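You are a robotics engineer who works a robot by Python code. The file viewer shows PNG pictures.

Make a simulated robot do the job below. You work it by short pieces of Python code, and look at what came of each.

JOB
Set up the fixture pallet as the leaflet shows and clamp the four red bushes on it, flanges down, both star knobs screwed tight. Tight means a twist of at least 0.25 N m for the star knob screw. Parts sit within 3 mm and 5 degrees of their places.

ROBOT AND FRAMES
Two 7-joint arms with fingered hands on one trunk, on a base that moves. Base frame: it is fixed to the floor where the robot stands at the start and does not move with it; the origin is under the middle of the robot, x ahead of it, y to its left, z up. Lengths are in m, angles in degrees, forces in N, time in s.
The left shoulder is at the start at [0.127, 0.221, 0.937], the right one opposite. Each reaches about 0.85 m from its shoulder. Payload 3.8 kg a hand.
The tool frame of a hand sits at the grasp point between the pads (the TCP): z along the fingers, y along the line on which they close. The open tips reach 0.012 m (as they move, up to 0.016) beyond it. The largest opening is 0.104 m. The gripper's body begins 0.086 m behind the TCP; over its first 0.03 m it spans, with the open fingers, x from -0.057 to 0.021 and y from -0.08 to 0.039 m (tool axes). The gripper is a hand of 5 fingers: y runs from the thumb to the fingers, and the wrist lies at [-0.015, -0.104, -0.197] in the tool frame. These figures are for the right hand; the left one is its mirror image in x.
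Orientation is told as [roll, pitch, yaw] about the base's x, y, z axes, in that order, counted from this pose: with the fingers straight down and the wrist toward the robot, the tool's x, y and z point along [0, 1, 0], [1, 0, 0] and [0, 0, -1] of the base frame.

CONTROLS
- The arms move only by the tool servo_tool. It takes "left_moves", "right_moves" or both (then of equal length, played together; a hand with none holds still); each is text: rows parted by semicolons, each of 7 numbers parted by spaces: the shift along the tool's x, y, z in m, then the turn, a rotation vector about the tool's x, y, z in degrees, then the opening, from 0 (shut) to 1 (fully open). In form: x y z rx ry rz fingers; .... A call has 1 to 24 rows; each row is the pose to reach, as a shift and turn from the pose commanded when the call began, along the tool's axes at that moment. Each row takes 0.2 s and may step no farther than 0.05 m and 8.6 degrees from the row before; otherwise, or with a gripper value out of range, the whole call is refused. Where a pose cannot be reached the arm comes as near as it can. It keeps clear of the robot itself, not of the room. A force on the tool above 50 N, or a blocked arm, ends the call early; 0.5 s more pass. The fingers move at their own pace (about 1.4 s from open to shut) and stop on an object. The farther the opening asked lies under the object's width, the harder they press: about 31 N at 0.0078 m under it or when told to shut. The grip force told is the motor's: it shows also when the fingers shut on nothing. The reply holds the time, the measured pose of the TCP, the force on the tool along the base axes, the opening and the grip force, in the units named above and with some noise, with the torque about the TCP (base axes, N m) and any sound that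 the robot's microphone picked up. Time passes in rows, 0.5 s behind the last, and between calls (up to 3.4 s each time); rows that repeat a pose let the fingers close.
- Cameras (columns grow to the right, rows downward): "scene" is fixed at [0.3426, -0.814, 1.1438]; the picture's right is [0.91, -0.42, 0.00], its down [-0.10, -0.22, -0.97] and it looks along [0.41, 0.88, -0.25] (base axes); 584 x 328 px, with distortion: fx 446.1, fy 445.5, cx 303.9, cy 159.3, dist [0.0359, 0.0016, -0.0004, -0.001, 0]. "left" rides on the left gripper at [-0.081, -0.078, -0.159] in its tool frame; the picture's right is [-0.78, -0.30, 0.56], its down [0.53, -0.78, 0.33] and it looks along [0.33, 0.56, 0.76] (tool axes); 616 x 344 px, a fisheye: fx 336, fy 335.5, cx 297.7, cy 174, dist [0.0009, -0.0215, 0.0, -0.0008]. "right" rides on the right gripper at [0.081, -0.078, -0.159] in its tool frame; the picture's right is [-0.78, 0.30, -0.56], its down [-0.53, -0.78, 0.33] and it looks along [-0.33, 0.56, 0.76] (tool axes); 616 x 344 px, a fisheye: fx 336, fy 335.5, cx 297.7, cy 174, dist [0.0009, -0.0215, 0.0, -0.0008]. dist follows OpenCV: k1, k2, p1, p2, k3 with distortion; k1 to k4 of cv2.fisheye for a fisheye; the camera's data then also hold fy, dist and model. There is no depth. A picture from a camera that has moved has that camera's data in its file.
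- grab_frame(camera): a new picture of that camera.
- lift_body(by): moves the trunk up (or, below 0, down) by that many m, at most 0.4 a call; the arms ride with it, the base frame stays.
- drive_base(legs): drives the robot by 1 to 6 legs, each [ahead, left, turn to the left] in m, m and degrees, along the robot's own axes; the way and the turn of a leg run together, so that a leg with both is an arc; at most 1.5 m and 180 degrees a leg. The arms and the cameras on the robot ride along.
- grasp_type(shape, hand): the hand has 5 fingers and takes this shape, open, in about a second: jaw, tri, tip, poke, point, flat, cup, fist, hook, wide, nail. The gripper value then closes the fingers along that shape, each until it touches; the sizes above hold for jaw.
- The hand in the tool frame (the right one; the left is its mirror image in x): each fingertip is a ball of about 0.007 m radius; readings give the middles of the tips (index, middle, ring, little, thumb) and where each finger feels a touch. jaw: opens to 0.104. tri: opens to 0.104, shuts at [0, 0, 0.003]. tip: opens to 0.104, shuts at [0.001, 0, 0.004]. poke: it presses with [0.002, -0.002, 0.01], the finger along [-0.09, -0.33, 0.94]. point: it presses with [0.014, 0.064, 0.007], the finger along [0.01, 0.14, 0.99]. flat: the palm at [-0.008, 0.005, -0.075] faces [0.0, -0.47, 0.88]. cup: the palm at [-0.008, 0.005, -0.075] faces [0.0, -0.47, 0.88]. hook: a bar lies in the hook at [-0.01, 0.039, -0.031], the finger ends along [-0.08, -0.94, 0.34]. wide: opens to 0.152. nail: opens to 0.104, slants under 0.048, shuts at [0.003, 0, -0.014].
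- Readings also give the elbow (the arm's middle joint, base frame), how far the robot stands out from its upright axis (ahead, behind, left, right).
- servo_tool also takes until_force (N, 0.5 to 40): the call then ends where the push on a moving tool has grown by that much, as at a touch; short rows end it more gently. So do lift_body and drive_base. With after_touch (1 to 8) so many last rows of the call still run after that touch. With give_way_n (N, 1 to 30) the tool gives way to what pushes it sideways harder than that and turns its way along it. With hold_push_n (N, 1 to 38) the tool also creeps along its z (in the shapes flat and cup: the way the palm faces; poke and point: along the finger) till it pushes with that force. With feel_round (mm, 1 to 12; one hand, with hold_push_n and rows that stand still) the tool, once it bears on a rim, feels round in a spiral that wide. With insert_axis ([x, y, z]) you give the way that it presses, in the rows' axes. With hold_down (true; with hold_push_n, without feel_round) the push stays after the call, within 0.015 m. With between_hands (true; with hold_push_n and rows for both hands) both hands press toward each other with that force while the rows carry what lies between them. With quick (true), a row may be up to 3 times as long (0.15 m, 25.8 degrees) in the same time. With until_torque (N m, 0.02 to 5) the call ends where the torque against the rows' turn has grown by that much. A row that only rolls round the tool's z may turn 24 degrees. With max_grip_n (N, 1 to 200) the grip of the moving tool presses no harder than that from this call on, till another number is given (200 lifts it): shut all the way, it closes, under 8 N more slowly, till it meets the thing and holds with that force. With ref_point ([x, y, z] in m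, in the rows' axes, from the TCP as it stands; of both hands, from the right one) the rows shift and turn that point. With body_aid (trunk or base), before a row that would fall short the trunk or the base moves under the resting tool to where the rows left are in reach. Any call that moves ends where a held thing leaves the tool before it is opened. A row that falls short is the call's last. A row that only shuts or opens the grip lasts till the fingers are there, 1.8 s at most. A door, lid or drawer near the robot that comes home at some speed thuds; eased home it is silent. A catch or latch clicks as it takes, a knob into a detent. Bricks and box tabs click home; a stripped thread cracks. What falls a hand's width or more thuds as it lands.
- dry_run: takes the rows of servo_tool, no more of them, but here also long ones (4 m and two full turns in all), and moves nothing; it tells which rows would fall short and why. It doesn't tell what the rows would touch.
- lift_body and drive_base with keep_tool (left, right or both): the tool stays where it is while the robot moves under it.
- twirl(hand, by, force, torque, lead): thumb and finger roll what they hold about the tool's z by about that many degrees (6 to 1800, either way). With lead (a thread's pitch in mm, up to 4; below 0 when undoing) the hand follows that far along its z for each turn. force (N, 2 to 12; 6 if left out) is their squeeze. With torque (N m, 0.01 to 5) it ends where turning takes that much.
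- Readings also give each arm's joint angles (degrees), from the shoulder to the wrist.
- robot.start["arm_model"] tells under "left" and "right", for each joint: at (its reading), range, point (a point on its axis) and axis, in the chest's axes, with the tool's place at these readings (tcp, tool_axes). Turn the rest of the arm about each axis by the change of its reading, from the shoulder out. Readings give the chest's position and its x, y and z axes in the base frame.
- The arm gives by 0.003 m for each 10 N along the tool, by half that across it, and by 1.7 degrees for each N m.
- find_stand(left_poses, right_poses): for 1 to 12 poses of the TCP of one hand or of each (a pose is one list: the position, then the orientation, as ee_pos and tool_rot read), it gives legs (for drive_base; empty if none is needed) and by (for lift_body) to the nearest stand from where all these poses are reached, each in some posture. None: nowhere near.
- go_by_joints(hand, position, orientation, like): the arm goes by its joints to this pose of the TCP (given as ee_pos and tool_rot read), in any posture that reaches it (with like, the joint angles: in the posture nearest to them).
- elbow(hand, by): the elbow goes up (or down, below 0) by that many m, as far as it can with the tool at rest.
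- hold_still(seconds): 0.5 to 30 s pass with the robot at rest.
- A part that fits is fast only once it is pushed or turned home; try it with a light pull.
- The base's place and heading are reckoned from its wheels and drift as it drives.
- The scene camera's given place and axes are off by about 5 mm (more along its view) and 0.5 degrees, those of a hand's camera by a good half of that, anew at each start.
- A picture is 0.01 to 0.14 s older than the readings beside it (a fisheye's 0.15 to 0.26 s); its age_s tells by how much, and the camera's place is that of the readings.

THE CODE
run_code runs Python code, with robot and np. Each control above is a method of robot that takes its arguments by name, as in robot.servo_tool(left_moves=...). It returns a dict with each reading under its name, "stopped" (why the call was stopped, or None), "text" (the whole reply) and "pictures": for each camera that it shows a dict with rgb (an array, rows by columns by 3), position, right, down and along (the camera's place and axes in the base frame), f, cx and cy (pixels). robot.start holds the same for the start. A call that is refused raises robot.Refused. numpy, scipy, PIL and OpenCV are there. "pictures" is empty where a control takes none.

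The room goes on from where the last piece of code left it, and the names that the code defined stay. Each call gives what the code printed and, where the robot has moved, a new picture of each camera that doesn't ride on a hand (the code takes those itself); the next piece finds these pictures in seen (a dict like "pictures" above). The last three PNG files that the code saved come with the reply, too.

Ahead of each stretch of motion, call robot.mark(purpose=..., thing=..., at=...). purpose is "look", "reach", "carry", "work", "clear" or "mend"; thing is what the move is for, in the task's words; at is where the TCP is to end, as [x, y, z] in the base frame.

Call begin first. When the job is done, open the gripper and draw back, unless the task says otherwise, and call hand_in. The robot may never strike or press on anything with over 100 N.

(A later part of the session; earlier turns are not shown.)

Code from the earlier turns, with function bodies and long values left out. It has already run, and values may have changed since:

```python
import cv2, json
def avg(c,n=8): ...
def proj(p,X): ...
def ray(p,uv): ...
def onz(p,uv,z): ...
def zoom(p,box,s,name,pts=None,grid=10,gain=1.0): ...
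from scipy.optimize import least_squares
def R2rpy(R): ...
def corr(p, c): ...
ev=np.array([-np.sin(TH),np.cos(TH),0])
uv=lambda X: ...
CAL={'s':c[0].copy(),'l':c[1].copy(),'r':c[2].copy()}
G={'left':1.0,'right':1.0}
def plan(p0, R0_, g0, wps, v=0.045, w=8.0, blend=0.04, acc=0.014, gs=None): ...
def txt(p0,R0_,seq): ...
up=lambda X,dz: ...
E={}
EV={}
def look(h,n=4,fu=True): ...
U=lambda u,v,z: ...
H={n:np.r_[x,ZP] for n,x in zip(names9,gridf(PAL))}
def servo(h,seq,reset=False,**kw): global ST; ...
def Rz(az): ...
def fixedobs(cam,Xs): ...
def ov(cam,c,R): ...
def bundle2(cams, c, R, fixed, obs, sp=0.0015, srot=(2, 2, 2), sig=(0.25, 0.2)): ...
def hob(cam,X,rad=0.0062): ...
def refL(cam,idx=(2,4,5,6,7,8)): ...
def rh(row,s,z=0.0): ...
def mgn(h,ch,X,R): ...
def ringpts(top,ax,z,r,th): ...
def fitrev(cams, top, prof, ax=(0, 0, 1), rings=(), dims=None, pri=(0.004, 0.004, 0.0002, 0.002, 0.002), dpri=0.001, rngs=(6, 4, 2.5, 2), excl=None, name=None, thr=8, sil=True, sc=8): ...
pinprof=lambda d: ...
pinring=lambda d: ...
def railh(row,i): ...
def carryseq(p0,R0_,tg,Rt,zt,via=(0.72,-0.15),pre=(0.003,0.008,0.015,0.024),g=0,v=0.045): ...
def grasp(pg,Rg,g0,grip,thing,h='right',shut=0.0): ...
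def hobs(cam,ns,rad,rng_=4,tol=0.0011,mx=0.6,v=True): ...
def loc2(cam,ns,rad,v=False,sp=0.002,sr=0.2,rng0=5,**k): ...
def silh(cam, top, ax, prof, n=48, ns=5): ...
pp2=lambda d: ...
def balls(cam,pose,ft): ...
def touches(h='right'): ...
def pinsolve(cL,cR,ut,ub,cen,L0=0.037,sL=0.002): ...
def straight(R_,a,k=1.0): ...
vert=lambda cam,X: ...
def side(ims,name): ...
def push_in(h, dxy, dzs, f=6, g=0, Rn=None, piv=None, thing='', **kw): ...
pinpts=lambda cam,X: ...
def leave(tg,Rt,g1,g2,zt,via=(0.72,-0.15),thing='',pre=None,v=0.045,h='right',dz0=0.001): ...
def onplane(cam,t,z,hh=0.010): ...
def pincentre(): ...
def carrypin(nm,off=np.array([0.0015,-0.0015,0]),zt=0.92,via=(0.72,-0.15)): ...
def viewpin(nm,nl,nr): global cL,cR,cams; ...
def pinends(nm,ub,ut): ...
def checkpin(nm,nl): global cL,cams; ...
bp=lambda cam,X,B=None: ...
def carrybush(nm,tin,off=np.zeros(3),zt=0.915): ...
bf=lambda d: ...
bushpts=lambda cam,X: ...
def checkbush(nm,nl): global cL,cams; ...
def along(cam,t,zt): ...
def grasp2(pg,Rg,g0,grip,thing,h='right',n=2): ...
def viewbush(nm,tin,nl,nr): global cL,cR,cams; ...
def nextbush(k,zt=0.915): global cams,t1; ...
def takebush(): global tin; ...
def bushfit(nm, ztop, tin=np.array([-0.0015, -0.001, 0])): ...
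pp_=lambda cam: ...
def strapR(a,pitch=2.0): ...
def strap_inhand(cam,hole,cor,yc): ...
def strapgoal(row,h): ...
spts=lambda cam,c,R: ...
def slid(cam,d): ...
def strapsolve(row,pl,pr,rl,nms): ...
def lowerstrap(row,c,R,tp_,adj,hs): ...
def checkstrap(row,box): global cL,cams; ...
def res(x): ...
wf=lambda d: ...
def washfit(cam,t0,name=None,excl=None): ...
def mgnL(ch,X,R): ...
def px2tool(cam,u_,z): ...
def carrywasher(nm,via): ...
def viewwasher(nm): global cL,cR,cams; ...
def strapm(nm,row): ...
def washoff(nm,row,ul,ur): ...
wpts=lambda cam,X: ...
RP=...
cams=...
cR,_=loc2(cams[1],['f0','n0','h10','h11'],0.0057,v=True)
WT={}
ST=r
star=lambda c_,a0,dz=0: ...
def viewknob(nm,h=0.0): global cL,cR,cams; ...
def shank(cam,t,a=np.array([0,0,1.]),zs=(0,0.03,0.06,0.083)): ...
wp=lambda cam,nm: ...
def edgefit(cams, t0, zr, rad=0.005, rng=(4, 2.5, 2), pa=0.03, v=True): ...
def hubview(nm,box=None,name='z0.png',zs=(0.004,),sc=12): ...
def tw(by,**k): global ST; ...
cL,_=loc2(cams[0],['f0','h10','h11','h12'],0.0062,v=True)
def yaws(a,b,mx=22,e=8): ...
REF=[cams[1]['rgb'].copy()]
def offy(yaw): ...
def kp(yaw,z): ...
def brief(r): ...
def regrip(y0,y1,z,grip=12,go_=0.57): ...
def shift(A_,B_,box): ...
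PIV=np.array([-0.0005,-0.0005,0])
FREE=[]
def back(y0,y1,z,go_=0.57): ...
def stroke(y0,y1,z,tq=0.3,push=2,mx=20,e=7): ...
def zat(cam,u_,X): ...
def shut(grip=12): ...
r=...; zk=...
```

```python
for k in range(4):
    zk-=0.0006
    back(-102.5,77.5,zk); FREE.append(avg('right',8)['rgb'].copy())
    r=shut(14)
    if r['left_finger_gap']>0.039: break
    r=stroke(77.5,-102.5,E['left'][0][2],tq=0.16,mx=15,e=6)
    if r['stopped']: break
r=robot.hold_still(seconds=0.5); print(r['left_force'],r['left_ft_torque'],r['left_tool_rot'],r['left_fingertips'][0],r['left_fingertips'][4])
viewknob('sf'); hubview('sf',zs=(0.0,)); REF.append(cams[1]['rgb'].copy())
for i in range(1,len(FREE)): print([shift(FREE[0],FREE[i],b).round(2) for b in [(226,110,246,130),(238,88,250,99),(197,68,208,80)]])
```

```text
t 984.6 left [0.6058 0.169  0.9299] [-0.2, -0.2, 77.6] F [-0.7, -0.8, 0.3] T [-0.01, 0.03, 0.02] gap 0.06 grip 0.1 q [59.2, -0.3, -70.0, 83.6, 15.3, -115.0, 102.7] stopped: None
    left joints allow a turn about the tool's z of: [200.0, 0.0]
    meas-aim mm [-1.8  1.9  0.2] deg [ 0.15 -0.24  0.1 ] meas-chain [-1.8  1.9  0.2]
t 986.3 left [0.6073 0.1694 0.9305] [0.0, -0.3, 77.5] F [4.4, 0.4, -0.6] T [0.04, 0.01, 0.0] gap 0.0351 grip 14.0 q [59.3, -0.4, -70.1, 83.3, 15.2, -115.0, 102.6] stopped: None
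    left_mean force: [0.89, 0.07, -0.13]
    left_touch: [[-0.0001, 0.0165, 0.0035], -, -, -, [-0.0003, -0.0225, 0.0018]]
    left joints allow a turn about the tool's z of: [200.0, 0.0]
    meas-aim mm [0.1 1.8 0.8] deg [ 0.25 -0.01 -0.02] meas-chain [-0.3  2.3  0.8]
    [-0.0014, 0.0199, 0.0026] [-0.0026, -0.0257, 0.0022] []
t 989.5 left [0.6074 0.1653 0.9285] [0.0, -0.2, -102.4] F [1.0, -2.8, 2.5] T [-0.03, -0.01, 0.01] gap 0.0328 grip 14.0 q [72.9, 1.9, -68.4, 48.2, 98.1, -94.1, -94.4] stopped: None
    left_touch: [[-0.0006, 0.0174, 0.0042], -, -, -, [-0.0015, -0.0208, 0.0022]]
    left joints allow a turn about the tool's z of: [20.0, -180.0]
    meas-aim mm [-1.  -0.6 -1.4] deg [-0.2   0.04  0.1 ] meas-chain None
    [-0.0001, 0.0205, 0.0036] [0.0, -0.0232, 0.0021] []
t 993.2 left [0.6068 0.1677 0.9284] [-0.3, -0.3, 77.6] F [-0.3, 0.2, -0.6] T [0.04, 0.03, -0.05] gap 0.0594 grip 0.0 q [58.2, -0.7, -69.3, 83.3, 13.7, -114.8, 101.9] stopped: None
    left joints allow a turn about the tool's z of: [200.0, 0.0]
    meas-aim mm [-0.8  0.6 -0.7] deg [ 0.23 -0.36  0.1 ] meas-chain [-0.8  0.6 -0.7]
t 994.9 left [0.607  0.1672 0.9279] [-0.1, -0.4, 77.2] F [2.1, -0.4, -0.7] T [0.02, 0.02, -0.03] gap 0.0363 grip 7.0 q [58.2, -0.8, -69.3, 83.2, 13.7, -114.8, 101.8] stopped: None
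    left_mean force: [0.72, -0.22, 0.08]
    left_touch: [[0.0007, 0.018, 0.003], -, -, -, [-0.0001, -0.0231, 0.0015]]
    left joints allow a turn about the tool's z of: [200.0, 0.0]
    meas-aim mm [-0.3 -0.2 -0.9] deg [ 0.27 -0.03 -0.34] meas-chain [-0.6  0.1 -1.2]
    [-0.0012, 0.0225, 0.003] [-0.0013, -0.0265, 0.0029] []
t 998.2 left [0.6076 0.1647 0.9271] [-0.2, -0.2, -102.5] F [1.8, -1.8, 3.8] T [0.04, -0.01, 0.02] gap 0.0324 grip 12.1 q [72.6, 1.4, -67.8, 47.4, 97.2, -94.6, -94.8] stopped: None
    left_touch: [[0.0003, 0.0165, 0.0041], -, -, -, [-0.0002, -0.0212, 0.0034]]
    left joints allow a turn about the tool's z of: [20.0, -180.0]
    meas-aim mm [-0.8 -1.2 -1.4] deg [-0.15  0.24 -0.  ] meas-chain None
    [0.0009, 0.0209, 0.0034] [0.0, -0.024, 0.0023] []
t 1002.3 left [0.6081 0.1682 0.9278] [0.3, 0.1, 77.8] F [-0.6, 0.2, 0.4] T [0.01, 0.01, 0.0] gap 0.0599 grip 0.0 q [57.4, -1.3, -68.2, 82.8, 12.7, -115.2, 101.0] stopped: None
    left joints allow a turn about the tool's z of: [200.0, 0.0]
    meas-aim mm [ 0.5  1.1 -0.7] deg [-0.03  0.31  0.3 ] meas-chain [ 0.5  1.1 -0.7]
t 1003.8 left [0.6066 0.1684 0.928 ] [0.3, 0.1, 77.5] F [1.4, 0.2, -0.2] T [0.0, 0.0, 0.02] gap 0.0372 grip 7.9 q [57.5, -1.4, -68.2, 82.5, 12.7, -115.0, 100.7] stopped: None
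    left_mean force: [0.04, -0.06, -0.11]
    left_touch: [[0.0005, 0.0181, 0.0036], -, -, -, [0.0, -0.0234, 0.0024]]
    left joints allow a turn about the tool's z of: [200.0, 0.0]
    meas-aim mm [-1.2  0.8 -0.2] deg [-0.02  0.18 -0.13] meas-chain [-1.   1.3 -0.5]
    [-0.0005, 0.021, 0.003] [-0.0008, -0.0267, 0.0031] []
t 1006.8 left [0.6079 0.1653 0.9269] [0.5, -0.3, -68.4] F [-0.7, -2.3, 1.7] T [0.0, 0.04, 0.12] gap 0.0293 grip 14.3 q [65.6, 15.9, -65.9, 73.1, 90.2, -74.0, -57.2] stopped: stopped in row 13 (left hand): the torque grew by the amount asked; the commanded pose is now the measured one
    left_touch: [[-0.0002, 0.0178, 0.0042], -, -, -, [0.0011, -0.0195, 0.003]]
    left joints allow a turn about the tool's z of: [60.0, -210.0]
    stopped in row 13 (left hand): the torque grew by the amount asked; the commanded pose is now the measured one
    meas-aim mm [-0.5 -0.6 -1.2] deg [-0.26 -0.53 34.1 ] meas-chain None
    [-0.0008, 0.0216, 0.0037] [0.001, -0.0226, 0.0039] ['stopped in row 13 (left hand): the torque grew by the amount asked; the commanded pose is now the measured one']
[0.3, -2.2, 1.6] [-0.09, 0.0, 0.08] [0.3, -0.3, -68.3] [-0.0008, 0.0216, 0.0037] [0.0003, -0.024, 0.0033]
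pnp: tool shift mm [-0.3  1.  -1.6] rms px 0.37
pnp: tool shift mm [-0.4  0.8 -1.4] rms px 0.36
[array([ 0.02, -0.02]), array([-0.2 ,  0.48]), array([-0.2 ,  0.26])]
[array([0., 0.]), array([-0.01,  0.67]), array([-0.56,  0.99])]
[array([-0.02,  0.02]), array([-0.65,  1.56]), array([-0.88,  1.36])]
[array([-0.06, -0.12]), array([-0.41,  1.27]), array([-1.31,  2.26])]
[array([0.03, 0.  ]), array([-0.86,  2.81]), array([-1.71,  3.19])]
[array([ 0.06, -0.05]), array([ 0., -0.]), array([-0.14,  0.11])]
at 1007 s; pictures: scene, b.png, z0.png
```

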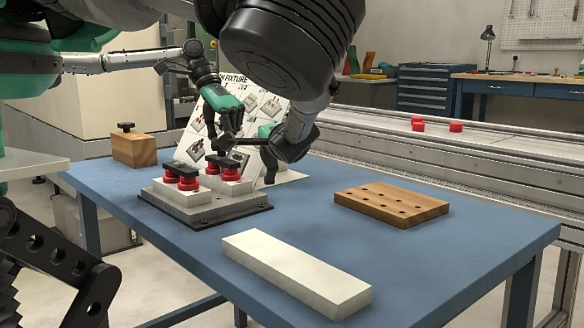

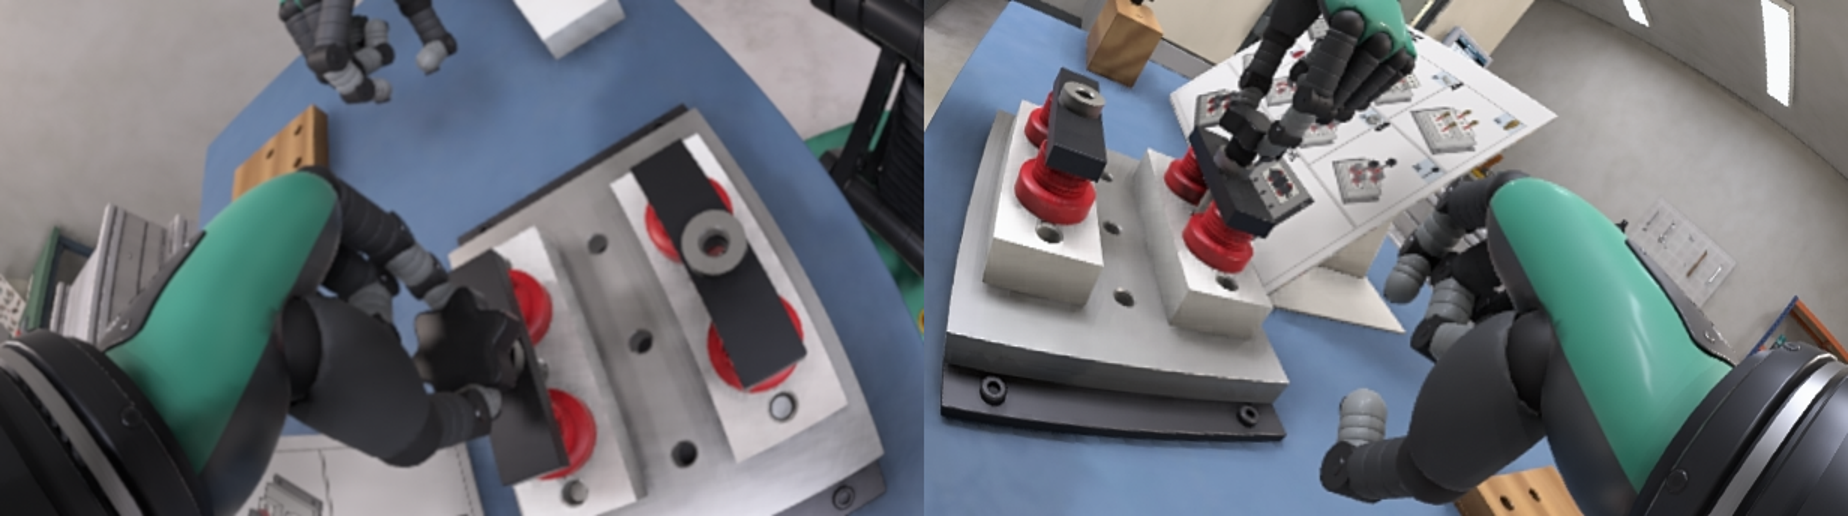

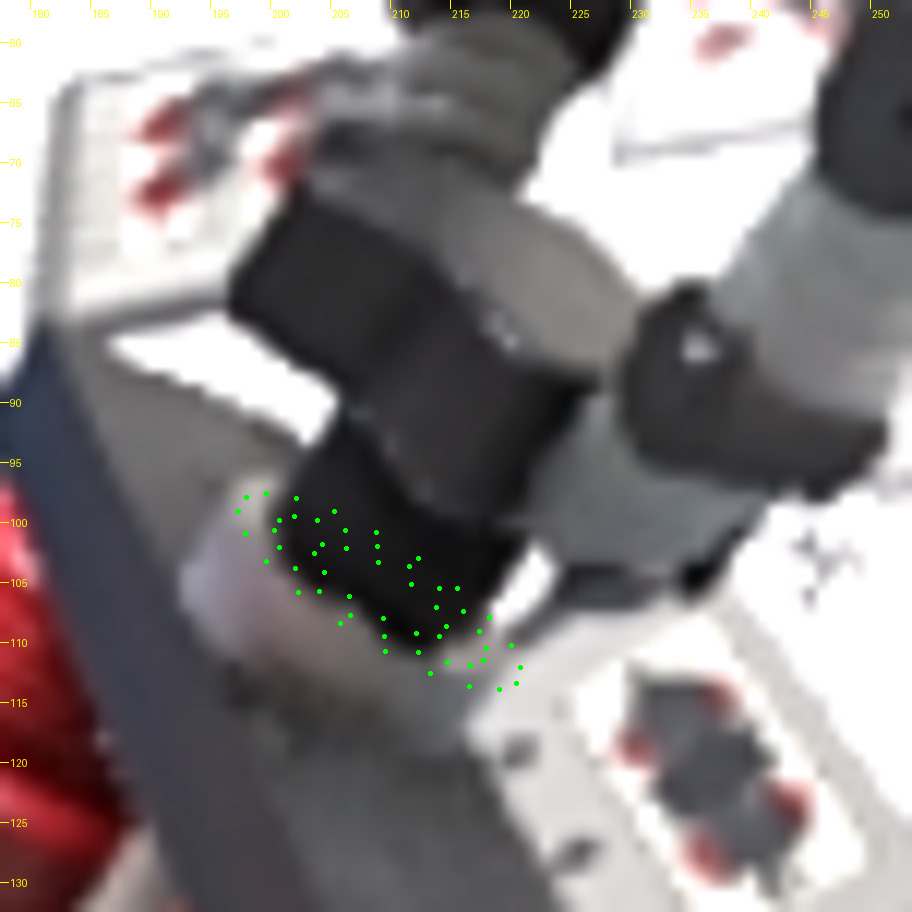

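```python
def tighten(y1,tq,step=2.5,grip=20):
    p0,R0_=E['left']; y0=R2rpy(R0_)[2]; c0=p0+R0_@PIV; ys=np.arange(y0-step,y1-0.01,-step)[:22]
    sq=[(p0,R0_,0)]*2+[(c0-Rz(y-y0)@R0_@PIV,Rz(y-y0)@R0_,0) for y in ys]
    r=servo('left',sq,until_torque=tq,max_grip_n=grip); brief(r); return r
r=tighten(-112,0.28)
r=robot.hold_still(seconds=0.5); print(r['left_force'],r['left_ft_torque'],r['left_tool_rot'],r['left_fingertips'][0],r['left_fingertips'][4],[l for l in r['text'].split('\n') if not l.startswith(('left','right','chest','stands','robot x','trunk','time_s'))])
viewknob('sf'); zoom(cL,(255,170,355,290),8,'z0.png',grid=10,gain=2.5)
```

```text
t 1009.4 left [0.6098 0.1667 0.927 ] [0.6, -0.2, -78.6] F [1.5, -1.9, 1.3] T [0.05, -0.04, 0.34] gap 0.0276 grip 19.9 q [67.1, 12.1, -65.5, 66.3, 93.1, -80.0, -68.9] stopped: stopped in row 7 (left hand): the torque grew by the amount asked; the commanded pose is now the measured one
    left_touch: [[0.0002, 0.0181, 0.0042], -, -, -, [-0.0022, -0.0204, 0.003]]
    left joints allow a turn about the tool's z of: [50.0, -220.0]
    stopped in row 7 (left hand): the torque grew by the amount asked; the commanded pose is now the measured one
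    meas-aim mm [ 1.4  1.6 -0.6] deg [ 0.1  -0.19 32.4 ] meas-chain None
    [0.0001, 0.021, 0.0039] [-0.0042, -0.0231, 0.0026] ['stopped in row 7 (left hand): the torque grew by the amount asked; the commanded pose is now the measured one']
[-0.6, -0.3, 1.0] [-0.02, 0.0, 0.36] [0.6, -0.2, -78.5] [0.0001, 0.021, 0.0039] [-0.0042, -0.0231, 0.0026] []
pnp: tool shift mm [-0.9  2.2 -2. ] rms px 0.36
pnp: tool shift mm [-0.9  2.1 -1.9] rms px 0.38
at 1010 s; pictures: scene, b.png, z0.png
```

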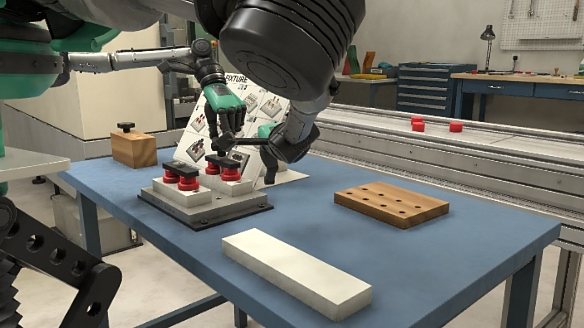

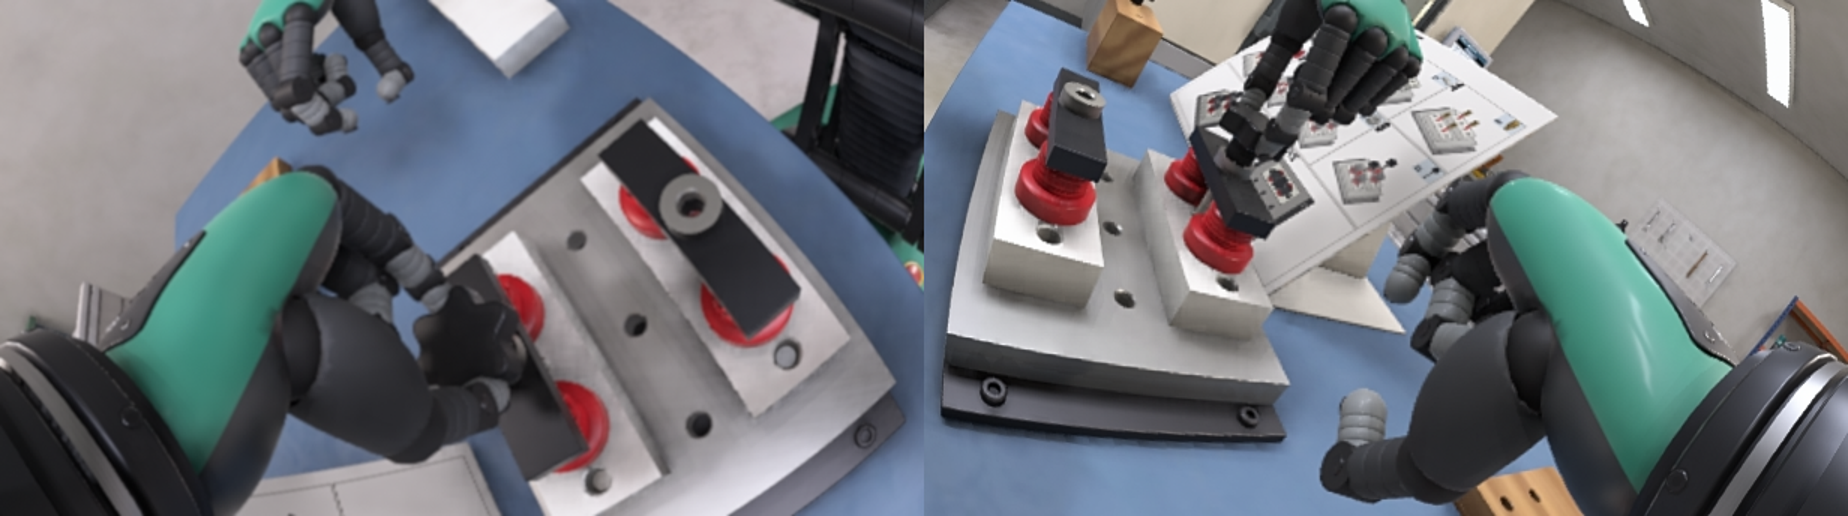

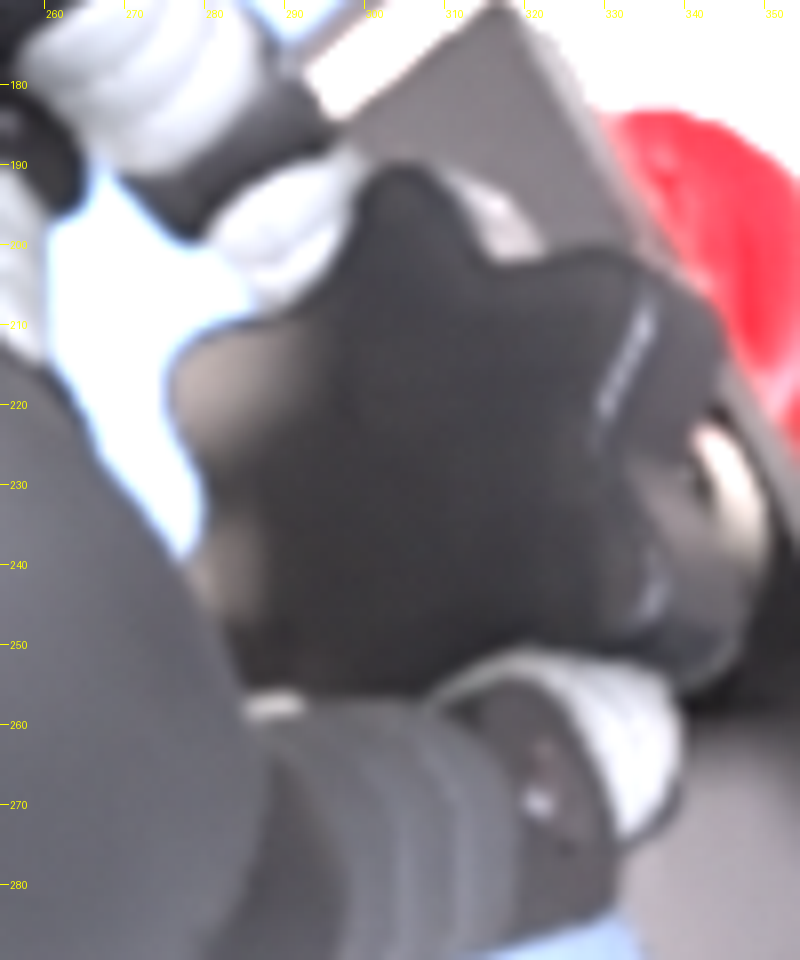

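```python
EV['left']=None; look('left',8); EV['left']=0.1
p0,R0_=E['left']; tg=U(0.615,0.457,0.955); Rk=RP(0,0,17.5)
pr=[(p0,R0_,0.57),(up(p0,0.006),R0_,0.57)]
sq=pr+plan(*pr[-1],[(up(p0,0.05),R0_,0.57),(U(0.62,0.25,0.985),RP(0,0,-15),0.62),(up(tg,0.012)-0.03*ev,RP(0,0,14),0.66),(tg,Rk,0.66)],v=0.045,blend=0.04)
d=robot.dry_run(left_moves=txt(*E['left'],sq))['text'].split('\n')[0]; print(len(sq),d)
if 'every row' in d:
    robot.mark(purpose="reach",thing="star knob screw",at=[float(x) for x in tg]); r=servo('left',sq,reset=True)
    robot.hold_still(seconds=0.5)
    EV['left']=None; cK=look('left',10); EV['left']=0.1
    zoom(cK,(270,150,420,300),6,'z0.png',grid=10,gain=2.2)
    cR,_=loc2(look('right',10),['f0','n0','h10','h11'],0.0057); hubview('sf',zs=(0.0,),name='z1.png')
```

```text
18 every row is in reach
t 1015.0 left [0.4532 0.6201 0.9549] [-0.2, -0.1, 17.3] F [0.3, 0.7, 0.3] T [-0.03, 0.03, -0.03] gap 0.0651 grip 0.1 q [60.3, 54.9, -49.7, 66.5, 78.5, -57.4, -16.7] stopped: None
    left joints allow a turn about the tool's z of: [40.0, -130.0]
    meas-aim mm [ 0.8  1.7 -0.1] deg [-0.16 -0.16 -0.2 ] meas-chain [ 0.8  1.7 -0.1]
pnp: tool shift mm [-0.7  2.7 -2.4] rms px 0.27
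pnp: tool shift mm [-0.9  2.1 -2.1] rms px 0.33
at 1015 s; pictures: scene, z0.png, z1.png
```

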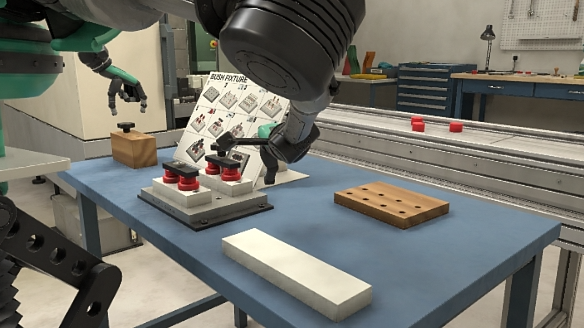

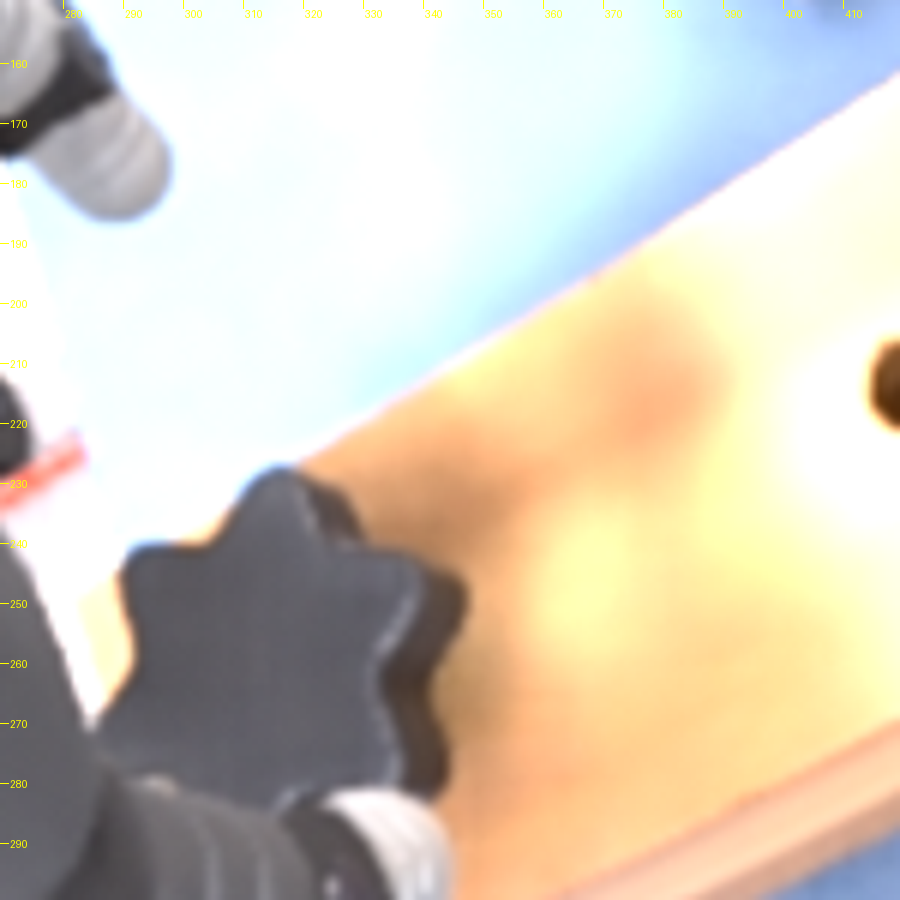

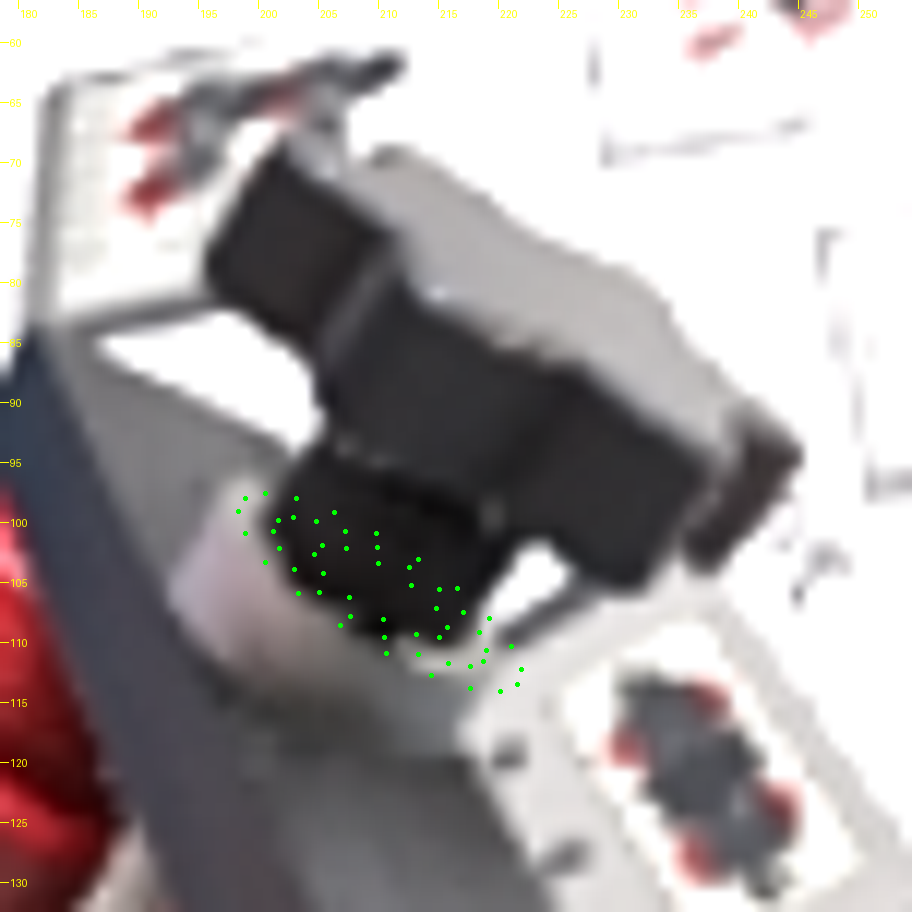

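```python
def starfit(cam,z,pts,kinds):
    P=np.array([onz(cam,np.array(u_,float),z)[0][:2] for u_ in pts]); kinds=np.array(kinds); rr=np.where(kinds==1,0.0245,0.0164)
    c0=P.mean(0); best_=None
    for a0 in (0,15,30,45):
        def res(x):
            d_=P-x[:2]; an=np.degrees(np.arctan2(d_[:,1],d_[:,0]))-x[2]-30*kinds; an=(an+30)%60-30
            return np.r_[(np.linalg.norm(d_,axis=1)-rr)*1000,np.radians(an)*rr*1000]
        so=least_squares(res,np.r_[c0,a0],x_scale=[.001,.001,1])
        if best_ is None or so.cost<best_.cost: best_=so
    print('starfit res',best_.fun.round(1)); return np.r_[best_.x[:2],z],best_.x[2]%60
K2,a2=starfit(cK,0.910,[(316.5,227),(339.5,244.5),(290.5,242.5),(323.5,241),(331.5,262.5),(305,240),(292,260),(317,282)],[1,1,1,0,0,0,0,0]); print(uv(K2),a2)
zoom(cK,(270,210,360,300),9,'z0.png',pts=proj(cK,star(K2,a2)),grid=10,gain=2.2)
```

```text
starfit res [ 0.3  0.2 -0.6  0.4  0.3  0.3  0.4  0.1 -0.5  0.6 -0.1  0.5 -0.  -0.5  1.1 -1.1]
[0.6159 0.4818 0.91  ] 16.34642168964822
at 1015 s; pictures: z0.png
```

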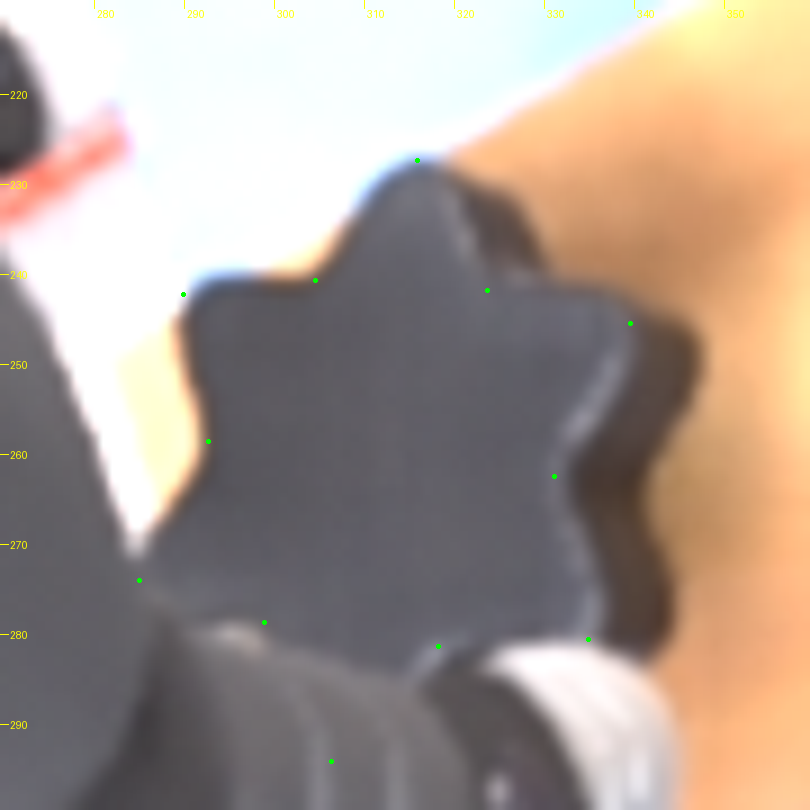

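```python
Rk=RP(0,0,17); pg=up(K2,-0.0012)-Rk@np.array([0,0.0007,0]); p0,R0_=E['left']
robot.mark(purpose="reach",thing="star knob screw",at=[float(x) for x in pg])
sq=plan(p0,R0_,G['left'],[(up(pg,0.022),Rk,0.6),(pg,Rk,0.57)],acc=0.008,v=0.02,blend=0.012)+[(pg,Rk,0.0)]*2
r=servo('left',sq,max_grip_n=12); brief(r)
cK=look('left',10)
side([zoom(cK,(240,140,380,290),6,'z0.png',pts=proj(cK,star(K2,17)),grid=10,gain=2.2),zoom(corr(avg('scene',12),CAL['s']),(100,100,160,145),14,'z1.png',grid=10,gain=1.3)],'z0.png')
```

```text
t 1018.2 left [0.4463 0.642  0.9104] [0.0, -0.1, 17.2] F [1.0, -0.8, -0.3] T [-0.02, -0.05, -0.01] gap 0.0376 grip 3.2 q [59.5, 51.0, -51.1, 55.6, 82.2, -52.8, -26.1] stopped: None
    left_mean force: [0.21, -0.39, -0.35]
    left_touch: [[0.0041, 0.019, 0.0042], -, -, -, [0.0058, -0.0267, 0.0034]]
    left joints allow a turn about the tool's z of: [20.0, -120.0]
    meas-aim mm [ 1.1 -0.2  1.6] deg [ 0.03 -0.1   0.2 ] meas-chain [ 3.1 -0.1  2.1]
    [0.0006, 0.022, 0.0039] [0.0003, -0.0312, 0.0037] []
at 1018 s; pictures: scene, z1.png, z0.png
```

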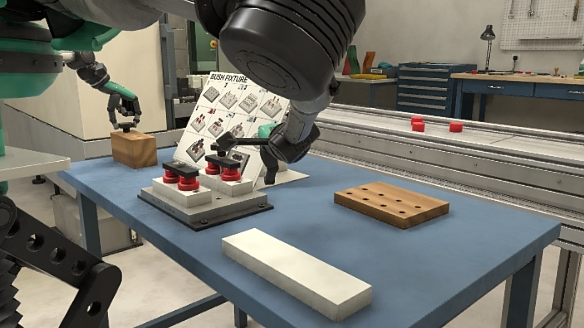

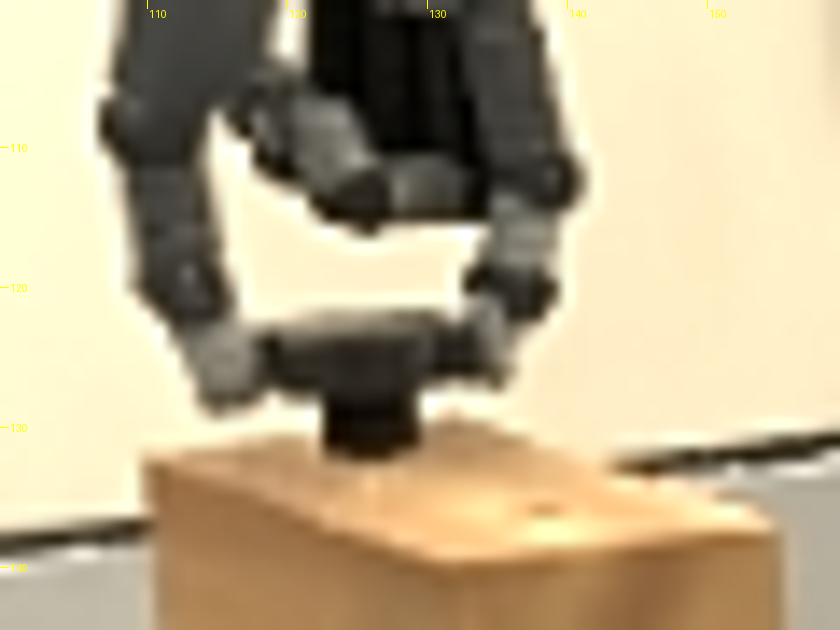

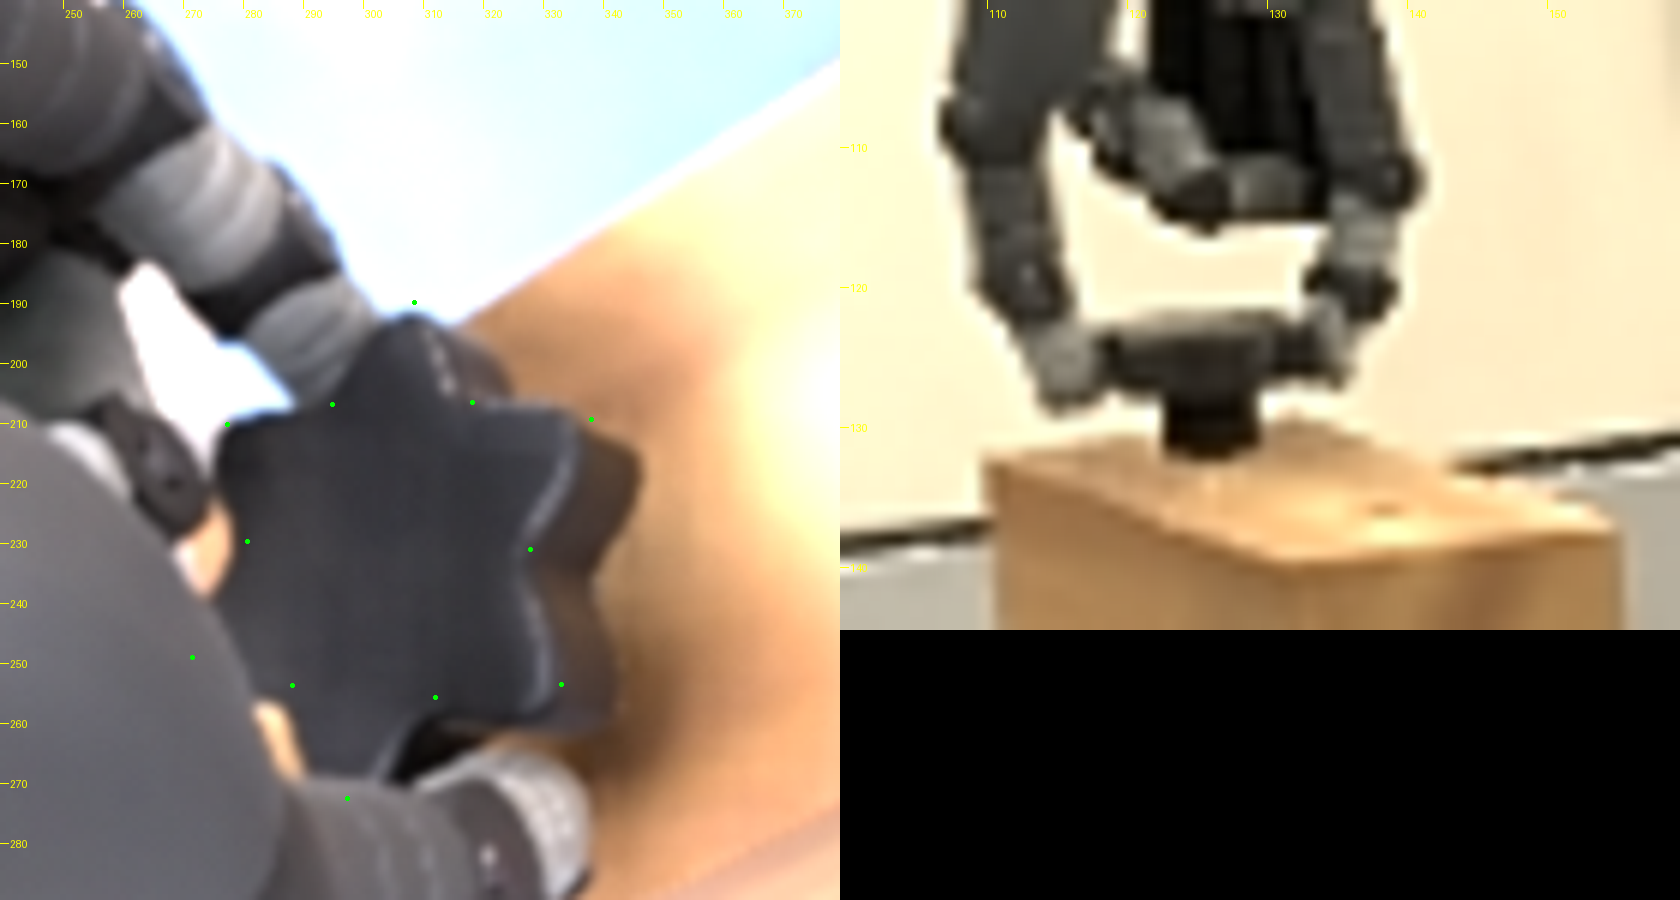

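```python
r=shut(12)
if r['left_finger_gap']<0.037 and r['left_gripper_force']>8:
    p0,R0_=E['left']; zs=(0.003,0.009,0.018,0.030,0.044,0.058,0.072,0.086,0.098,0.107,0.112)
    robot.mark(purpose="carry",thing="star knob screw",at=[float(x) for x in up(H['sn'],0.128)])
    r=servo('left',[(up(p0,z),R0_,0) for z in zs],reset=True); brief(r)
    cK=look('left',10)
    side([zoom(cK,(240,140,420,300),5,'z0.png',grid=10,gain=1.8),zoom(corr(avg('scene',12),CAL['s']),(95,60,165,145),9,'z1.png',grid=10,gain=1.2)],'z0.png')
```

```text
t 1018.9 left [0.446  0.6419 0.9103] [0.0, -0.1, 17.2] F [0.7, -0.6, 0.5] T [-0.01, 0.02, -0.06] gap 0.0339 grip 5.6 q [59.5, 51.0, -51.1, 55.6, 82.2, -52.9, -26.1] stopped: None
    left_mean force: [0.41, -0.87, -0.06]
    left_touch: [[-0.0002, 0.0157, 0.0043], -, -, -, [-0.0003, -0.0238, 0.0033]]
    left joints allow a turn about the tool's z of: [20.0, -120.0]
    meas-aim mm [ 0.2 -0.4  0.9] deg [ 0.02 -0.01  0.06] meas-chain [ 2.8 -0.2  2. ]
    [0.0001, 0.0197, 0.0034] [-0.0013, -0.0286, 0.0034] []
at 1019 s; pictures: scene
```

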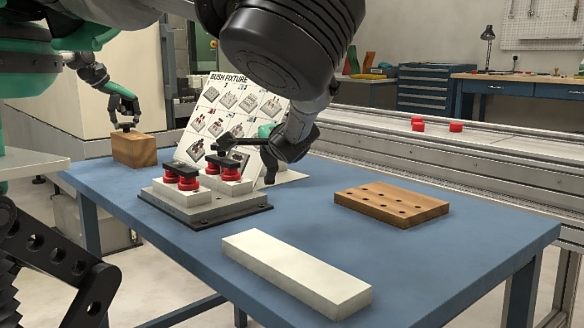

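```python
r=robot.hold_still(seconds=0.5); ST=r; print(r['left_finger_gap'],r['left_gripper_force'],r['left_force'],r['left_touch'],r['left_fingertips'][0],r['left_fingertips'][4])
if r['left_finger_gap']<0.037 and r['left_gripper_force']>8:
    p0,R0_=E['left']; zs=(0.003,0.009,0.018,0.030,0.044,0.058,0.072,0.086,0.098,0.107,0.112)
    robot.mark(purpose="carry",thing="star knob screw",at=[float(x) for x in up(H['sn'],0.128)])
    r=servo('left',[(up(p0,z),R0_,0) for z in zs],reset=True); brief(r)
cK=look('left',10)
side([zoom(cK,(240,140,420,300),5,'z0.png',grid=10,gain=1.8),zoom(corr(avg('scene',12),CAL['s']),(95,60,165,145),9,'z1.png',grid=10,gain=1.2)],'z0.png')
```

```text
0.0338 5.6 [-0.1, -1.2, -0.6] [[0.0016, 0.0161, 0.0043], None, None, None, [-0.0004, -0.0243, 0.0037]] [0.0001, 0.0197, 0.0034] [-0.0013, -0.0286, 0.0034]
at 1019 s; pictures: scene, z1.png, z0.png
```

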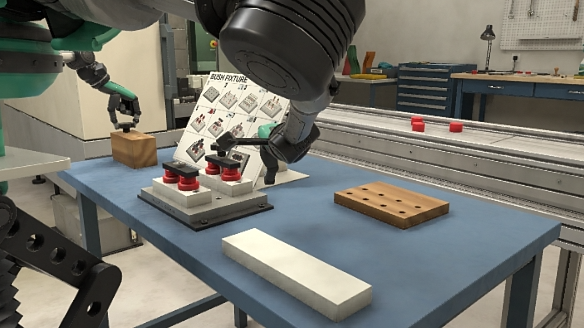

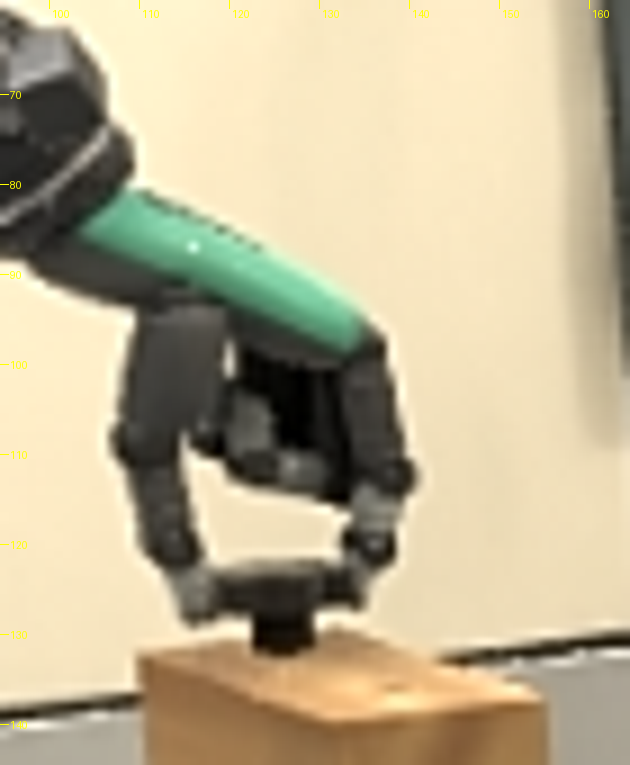

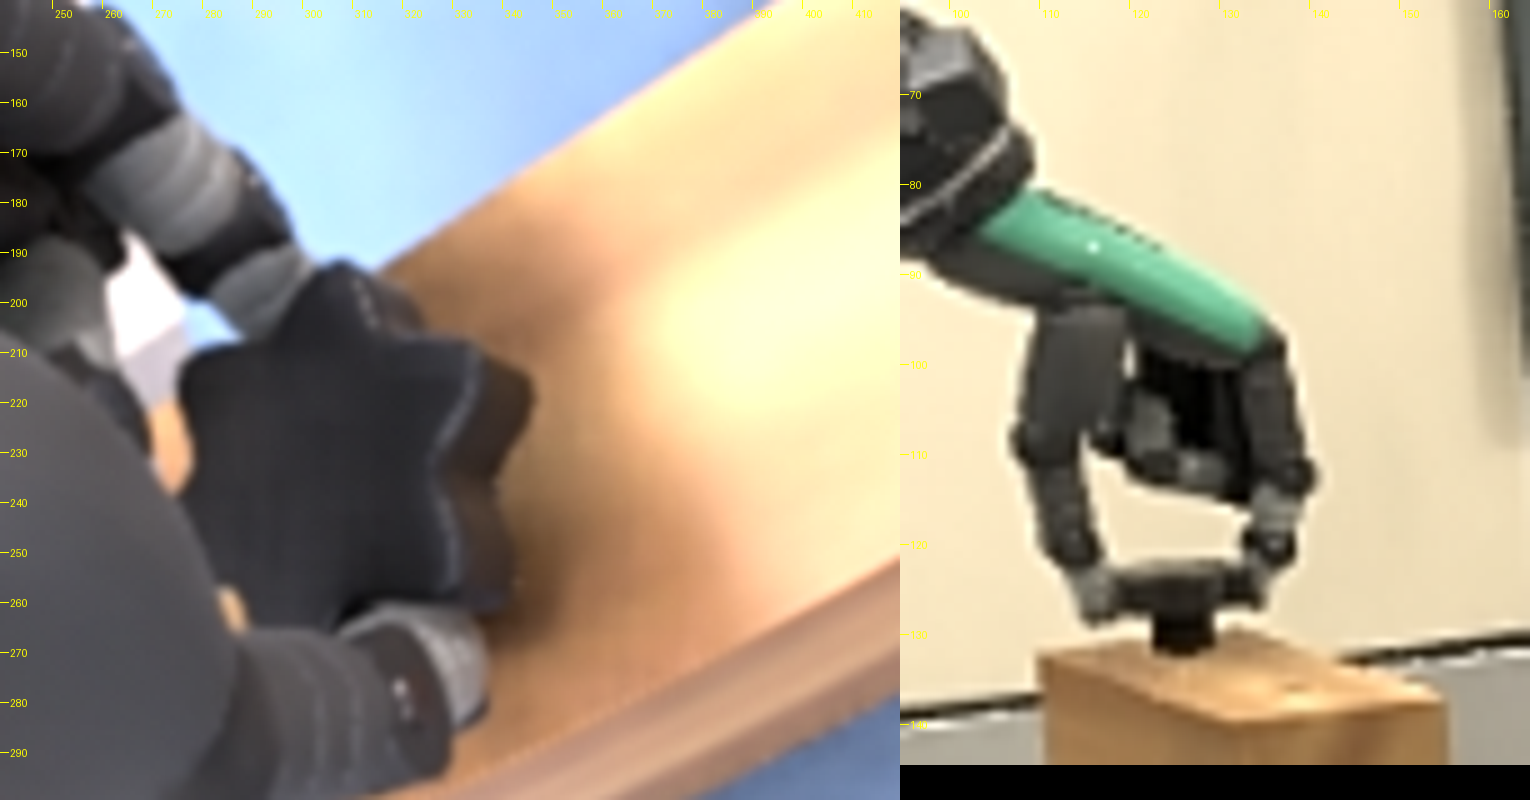

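```python
r=shut(14)
if r['left_finger_gap']<0.037 and r['left_gripper_force']>8:
    p0,R0_=E['left']; zs=(0.003,0.009,0.018,0.030,0.044,0.058,0.072,0.086,0.098,0.107,0.112)
    robot.mark(purpose="carry",thing="star knob screw",at=[float(x) for x in up(H['sn'],0.128)])
    r=servo('left',[(up(p0,z),R0_,0) for z in zs],reset=True); brief(r)
cK=look('left',10)
side([zoom(cK,(240,140,420,300),5,'z0.png',grid=10,gain=1.8),zoom(corr(avg('scene',12),CAL['s']),(95,60,165,145),9,'z0.png',grid=10,gain=1.2)],'z0.png')
```

```text
t 1020.0 left [0.4461 0.6421 0.9101] [0.0, -0.1, 17.2] F [0.4, -0.6, -0.8] T [-0.01, -0.02, 0.02] gap 0.034 grip 6.8 q [59.5, 51.0, -51.1, 55.6, 82.2, -52.8, -26.1] stopped: None
    left_mean force: [0.61, -1.0, -0.14]
    left_touch: [[0.001, 0.0164, 0.0039], -, -, -, [0.0006, -0.0244, 0.0019]]
    left joints allow a turn about the tool's z of: [20.0, -120.0]
    meas-aim mm [ 0.3 -0.2  0.6] deg [0.02 0.01 0.01] meas-chain [2.9 0.  1.8]
    [0.0001, 0.0197, 0.0034] [-0.0012, -0.0266, 0.0038] []
at 1020 s; pictures: scene, z0.png
```

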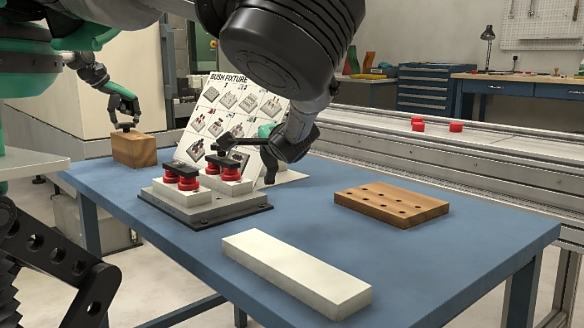

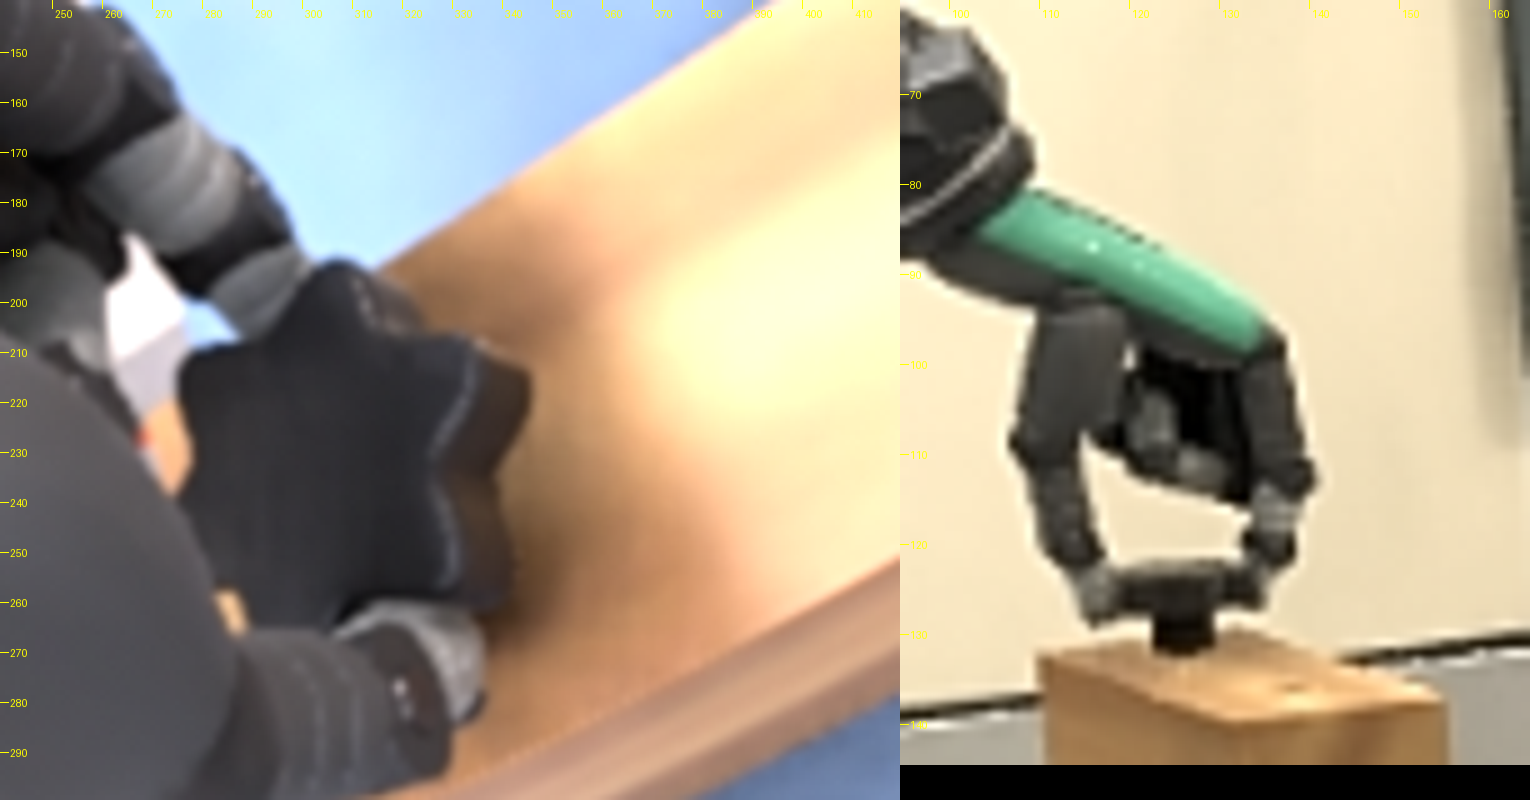

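```python
p0,R0_=E['left']; zs=(0.003,0.009,0.018,0.030,0.044,0.058,0.072,0.086,0.098,0.107,0.112)
robot.mark(purpose="carry",thing="star knob screw",at=[float(x) for x in up(H['sn'],0.128)])
r=servo('left',[(up(p0,z),R0_,0) for z in zs],reset=True); brief(r)
cK=look('left',10)
side([zoom(cK,(240,140,420,300),5,'z0.png',grid=10,gain=1.8),zoom(corr(avg('scene',12),CAL['s']),(95,60,165,145),9,'z0.png',grid=10,gain=1.2)],'z0.png')
```

```text
t 1022.7 left [0.4463 0.6432 1.0205] [0.0, -0.1, 17.2] F [0.2, 0.4, -1.1] T [0.01, 0.01, -0.02] gap 0.0316 grip 14.1 q [68.4, 54.4, -48.5, 61.9, 79.4, -65.3, -19.9] stopped: None
    left_touch: [[-0.001, 0.0166, 0.0046], -, -, -, [-0.0004, -0.0214, 0.0035]]
    left joints allow a turn about the tool's z of: [30.0, -120.0]
    meas-aim mm [ 0.4  0.9 -1. ] deg [ 0.02  0.02 -0.01] meas-chain [2.4 1.  0.2]
    [-0.0008, 0.0191, 0.0041] [-0.0017, -0.0257, 0.003] []
at 1023 s; pictures: scene, z0.png
```

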